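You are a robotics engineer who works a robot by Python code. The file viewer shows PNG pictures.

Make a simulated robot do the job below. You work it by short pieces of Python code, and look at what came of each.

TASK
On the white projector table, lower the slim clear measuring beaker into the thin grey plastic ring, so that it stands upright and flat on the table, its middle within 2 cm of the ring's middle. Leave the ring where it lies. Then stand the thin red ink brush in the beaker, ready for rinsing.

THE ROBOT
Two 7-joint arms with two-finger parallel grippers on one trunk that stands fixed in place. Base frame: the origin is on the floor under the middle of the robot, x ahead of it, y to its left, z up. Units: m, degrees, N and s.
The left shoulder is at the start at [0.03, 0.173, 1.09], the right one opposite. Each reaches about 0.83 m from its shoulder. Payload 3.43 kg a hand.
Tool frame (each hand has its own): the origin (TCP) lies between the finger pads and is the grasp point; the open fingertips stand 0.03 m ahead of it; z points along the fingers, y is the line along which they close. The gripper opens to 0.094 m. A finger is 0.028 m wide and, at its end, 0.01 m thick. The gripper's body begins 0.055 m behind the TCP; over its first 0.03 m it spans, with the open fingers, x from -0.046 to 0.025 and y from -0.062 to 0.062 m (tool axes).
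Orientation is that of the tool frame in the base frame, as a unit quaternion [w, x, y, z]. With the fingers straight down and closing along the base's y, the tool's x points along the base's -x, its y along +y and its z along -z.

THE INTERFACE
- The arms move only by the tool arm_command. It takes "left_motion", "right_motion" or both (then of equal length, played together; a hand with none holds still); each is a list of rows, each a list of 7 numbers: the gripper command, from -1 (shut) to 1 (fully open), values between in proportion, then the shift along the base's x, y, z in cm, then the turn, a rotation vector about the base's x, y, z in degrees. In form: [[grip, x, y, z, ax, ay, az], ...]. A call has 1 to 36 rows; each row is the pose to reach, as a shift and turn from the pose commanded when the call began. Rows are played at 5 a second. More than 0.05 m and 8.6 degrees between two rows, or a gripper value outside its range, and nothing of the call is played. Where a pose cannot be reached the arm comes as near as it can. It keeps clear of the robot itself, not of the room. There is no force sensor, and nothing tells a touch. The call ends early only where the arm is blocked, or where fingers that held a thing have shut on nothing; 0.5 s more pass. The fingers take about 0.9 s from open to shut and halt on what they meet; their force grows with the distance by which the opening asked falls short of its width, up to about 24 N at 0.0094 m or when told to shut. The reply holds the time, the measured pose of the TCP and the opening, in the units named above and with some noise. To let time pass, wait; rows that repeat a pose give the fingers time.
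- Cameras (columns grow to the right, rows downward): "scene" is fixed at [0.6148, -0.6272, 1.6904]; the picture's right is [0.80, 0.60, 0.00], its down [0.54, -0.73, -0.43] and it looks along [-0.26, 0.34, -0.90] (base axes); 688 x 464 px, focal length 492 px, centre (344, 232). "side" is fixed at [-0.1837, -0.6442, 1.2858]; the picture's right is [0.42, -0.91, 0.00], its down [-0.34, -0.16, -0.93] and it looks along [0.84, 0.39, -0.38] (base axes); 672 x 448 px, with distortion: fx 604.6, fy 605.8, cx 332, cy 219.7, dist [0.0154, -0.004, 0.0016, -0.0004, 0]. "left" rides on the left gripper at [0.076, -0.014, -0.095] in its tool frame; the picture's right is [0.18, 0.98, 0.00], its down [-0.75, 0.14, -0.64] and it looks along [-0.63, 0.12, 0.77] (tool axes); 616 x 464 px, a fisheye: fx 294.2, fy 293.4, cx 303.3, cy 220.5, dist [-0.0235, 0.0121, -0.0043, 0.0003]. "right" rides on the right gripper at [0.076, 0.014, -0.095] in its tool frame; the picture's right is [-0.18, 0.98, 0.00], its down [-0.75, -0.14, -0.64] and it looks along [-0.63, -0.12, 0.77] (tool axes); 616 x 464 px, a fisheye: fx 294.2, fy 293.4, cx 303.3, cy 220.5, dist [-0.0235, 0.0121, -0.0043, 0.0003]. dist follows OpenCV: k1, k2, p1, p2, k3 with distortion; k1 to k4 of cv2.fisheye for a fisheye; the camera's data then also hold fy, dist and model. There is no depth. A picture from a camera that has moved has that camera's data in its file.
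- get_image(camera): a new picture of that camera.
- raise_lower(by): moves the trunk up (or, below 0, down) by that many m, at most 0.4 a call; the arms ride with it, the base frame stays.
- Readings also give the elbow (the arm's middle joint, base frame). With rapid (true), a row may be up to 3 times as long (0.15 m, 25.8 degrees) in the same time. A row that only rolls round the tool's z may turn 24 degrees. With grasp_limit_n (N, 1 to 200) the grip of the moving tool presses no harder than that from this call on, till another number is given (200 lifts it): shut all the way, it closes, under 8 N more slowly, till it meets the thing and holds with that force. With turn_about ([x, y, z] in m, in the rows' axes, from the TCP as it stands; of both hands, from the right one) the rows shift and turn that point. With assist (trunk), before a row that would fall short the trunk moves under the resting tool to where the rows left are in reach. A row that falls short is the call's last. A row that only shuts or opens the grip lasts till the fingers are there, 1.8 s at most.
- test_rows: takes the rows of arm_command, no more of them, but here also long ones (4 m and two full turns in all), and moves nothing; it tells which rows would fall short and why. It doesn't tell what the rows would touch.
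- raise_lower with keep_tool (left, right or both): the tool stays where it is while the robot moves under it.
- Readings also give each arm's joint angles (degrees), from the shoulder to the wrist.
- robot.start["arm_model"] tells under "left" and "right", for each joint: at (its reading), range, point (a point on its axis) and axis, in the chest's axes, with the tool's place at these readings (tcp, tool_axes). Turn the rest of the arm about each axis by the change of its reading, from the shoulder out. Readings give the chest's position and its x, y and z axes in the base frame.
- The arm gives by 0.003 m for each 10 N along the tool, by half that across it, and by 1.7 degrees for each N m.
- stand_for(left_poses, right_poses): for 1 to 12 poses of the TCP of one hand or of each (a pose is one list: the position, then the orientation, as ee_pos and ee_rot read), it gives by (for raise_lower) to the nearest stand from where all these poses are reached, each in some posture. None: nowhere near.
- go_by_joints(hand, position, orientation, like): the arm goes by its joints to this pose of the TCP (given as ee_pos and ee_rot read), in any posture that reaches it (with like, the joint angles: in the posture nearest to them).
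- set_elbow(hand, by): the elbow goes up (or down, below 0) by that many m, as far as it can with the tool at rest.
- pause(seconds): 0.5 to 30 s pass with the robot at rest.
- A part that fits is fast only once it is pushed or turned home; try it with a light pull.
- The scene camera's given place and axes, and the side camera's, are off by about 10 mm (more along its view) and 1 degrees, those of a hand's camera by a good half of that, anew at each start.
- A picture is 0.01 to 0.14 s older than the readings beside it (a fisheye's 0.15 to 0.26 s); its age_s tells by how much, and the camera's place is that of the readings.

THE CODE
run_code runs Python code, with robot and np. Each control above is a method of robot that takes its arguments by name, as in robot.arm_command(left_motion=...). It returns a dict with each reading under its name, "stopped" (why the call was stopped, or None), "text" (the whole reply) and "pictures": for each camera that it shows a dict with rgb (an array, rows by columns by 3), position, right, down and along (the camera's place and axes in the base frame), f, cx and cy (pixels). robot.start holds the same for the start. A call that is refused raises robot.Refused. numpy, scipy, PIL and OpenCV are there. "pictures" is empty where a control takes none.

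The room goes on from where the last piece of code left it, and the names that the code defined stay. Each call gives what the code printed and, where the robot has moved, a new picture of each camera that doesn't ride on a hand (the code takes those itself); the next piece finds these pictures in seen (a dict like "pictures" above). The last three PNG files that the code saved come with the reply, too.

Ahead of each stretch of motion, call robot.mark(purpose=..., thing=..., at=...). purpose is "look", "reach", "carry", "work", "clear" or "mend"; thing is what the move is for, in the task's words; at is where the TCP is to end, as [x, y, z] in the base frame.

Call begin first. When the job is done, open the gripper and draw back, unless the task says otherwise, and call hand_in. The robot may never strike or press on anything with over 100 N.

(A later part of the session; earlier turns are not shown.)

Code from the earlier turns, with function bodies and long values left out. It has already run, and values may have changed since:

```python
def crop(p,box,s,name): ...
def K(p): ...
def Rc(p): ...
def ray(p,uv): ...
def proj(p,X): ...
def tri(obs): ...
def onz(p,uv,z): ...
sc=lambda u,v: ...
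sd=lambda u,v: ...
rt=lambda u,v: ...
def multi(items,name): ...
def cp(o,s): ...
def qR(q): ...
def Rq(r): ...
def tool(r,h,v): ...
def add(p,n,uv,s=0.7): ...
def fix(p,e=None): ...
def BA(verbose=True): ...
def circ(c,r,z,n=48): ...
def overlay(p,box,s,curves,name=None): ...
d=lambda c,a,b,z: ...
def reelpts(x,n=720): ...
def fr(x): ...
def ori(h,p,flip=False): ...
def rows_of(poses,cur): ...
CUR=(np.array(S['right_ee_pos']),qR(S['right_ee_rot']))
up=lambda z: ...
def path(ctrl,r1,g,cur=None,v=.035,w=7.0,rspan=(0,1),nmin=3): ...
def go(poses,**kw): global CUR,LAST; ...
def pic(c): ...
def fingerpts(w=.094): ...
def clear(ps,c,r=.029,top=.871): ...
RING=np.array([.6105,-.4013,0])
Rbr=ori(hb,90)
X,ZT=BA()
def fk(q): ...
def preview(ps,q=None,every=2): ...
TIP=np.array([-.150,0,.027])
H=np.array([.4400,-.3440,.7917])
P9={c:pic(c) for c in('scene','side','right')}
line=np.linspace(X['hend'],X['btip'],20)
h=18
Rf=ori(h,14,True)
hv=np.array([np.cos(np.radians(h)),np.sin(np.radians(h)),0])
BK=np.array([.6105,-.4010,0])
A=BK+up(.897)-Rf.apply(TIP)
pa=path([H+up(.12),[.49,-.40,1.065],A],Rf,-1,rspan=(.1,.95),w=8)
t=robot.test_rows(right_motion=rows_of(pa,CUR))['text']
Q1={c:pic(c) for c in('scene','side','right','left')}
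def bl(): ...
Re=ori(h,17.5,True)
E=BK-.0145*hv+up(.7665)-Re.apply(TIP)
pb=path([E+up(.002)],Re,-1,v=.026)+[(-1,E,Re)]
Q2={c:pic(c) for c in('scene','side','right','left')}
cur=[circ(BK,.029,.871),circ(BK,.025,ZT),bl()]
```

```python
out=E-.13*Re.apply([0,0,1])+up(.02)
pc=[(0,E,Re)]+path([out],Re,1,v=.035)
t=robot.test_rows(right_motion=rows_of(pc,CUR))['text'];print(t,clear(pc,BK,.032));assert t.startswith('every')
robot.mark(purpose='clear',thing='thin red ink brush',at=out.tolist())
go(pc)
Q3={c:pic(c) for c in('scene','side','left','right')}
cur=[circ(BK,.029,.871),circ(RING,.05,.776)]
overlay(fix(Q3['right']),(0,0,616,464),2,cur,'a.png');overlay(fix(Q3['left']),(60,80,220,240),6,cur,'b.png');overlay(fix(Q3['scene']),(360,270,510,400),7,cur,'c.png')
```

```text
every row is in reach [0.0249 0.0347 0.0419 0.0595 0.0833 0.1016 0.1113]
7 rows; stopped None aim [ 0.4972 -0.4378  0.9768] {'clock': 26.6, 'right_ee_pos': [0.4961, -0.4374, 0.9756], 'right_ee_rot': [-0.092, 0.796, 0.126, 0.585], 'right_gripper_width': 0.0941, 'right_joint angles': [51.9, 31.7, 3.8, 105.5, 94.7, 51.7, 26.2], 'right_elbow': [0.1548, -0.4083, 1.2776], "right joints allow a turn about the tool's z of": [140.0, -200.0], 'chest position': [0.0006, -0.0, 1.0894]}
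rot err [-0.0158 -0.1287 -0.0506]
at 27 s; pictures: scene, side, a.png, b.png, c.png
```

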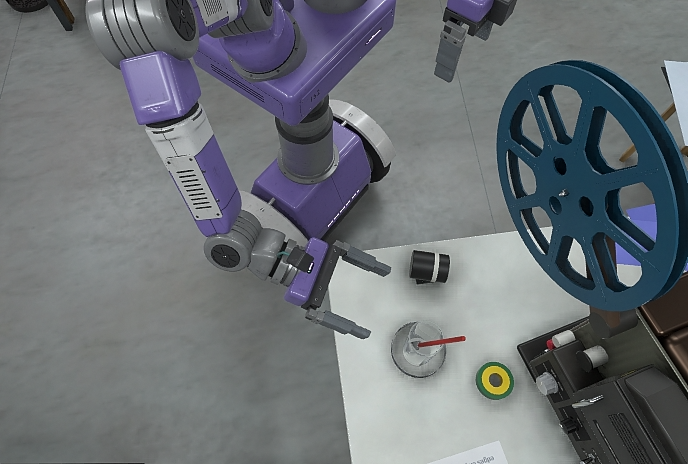

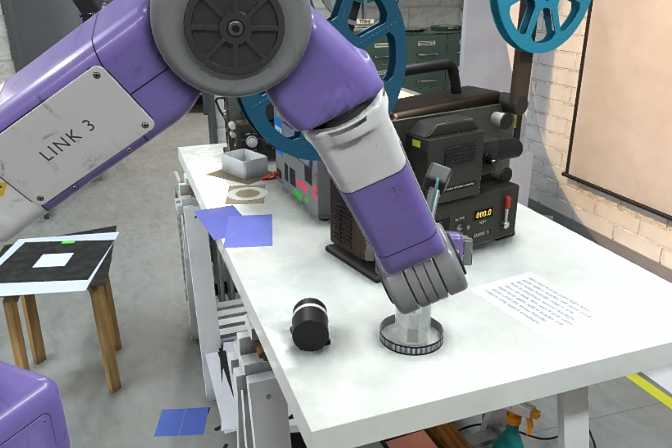

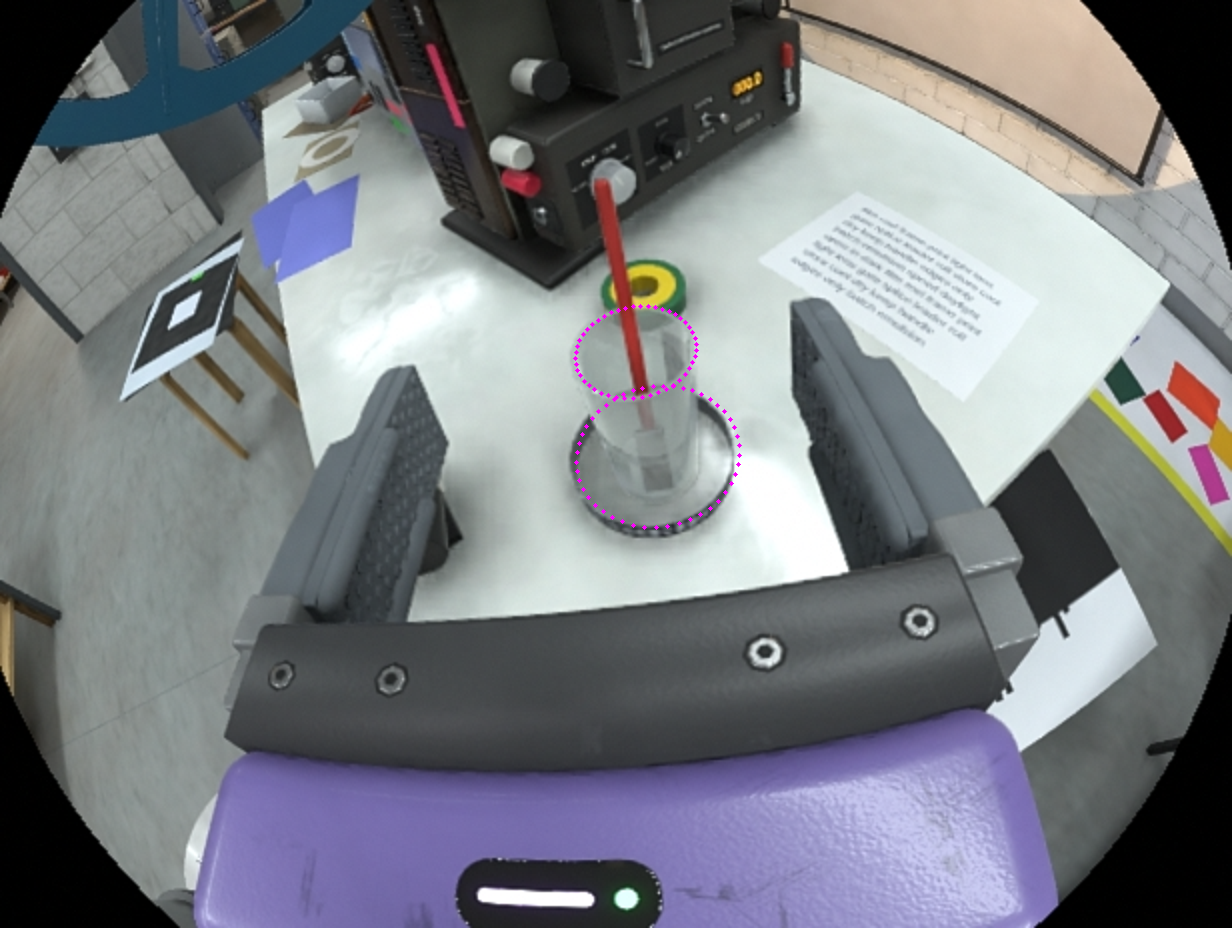

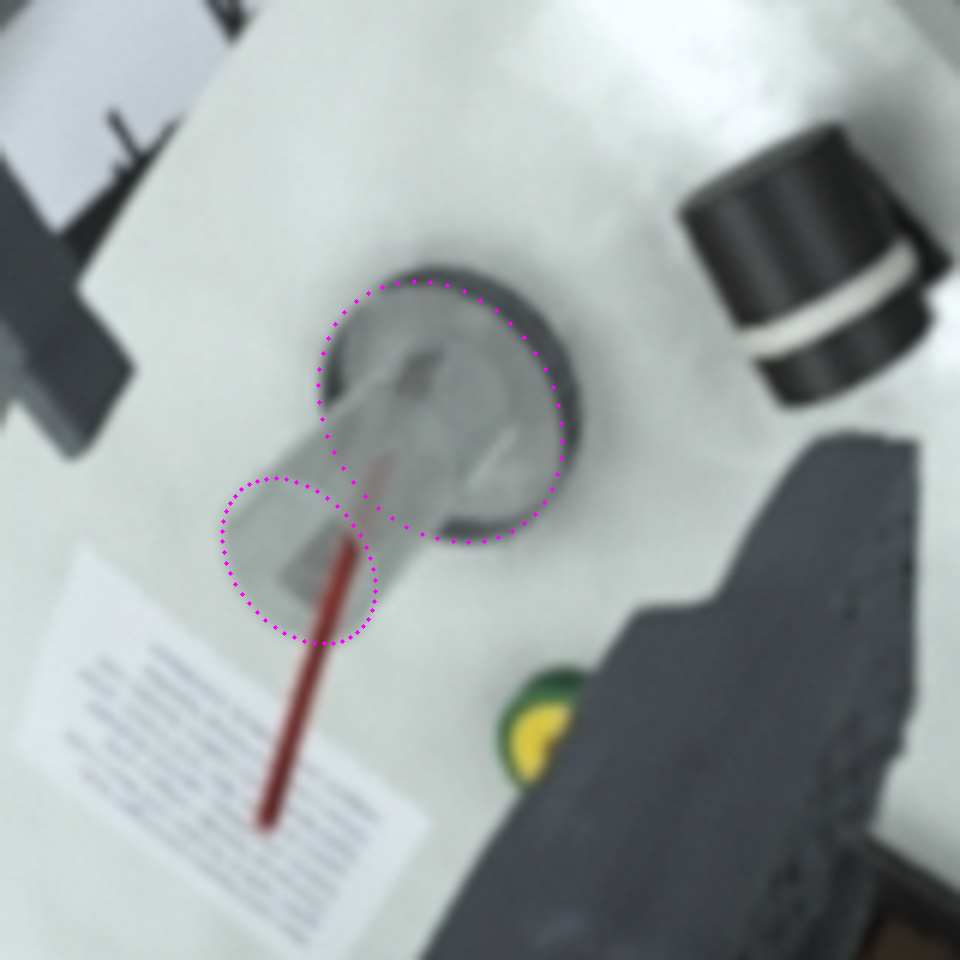

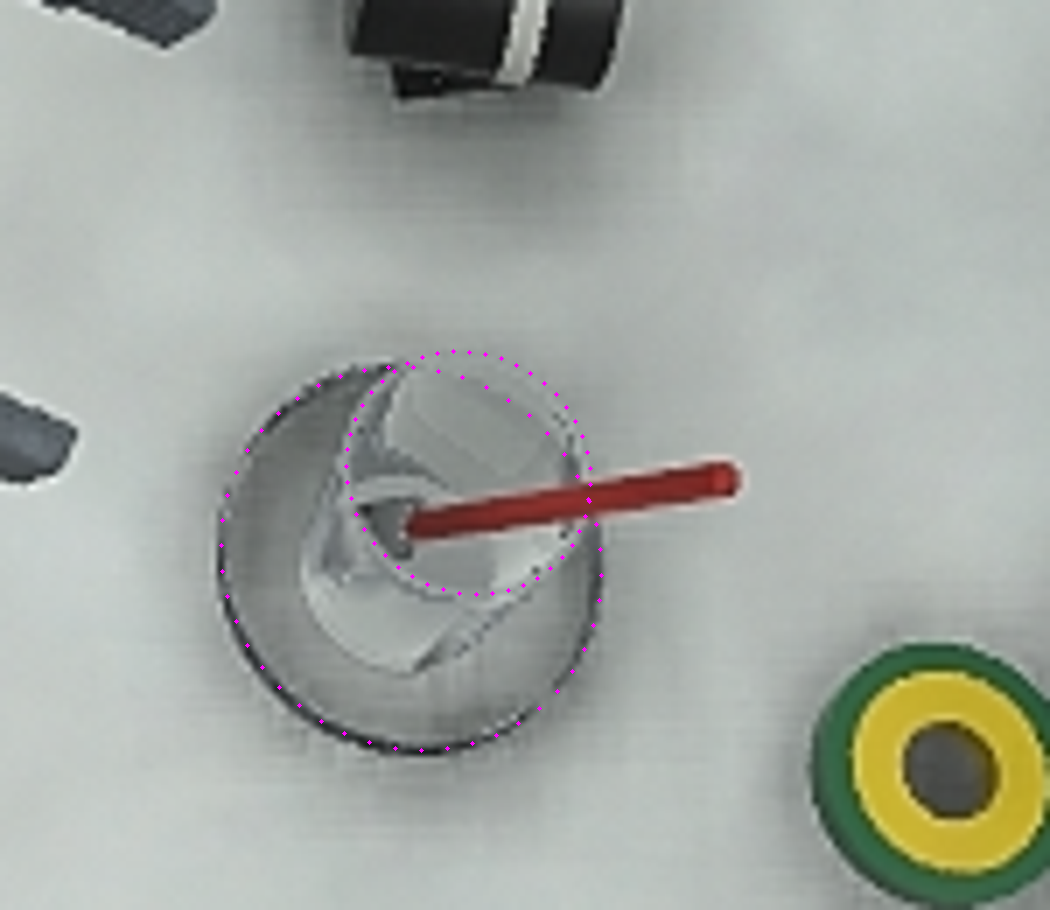

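Request:
hand_in()

```text
Handed in.
```

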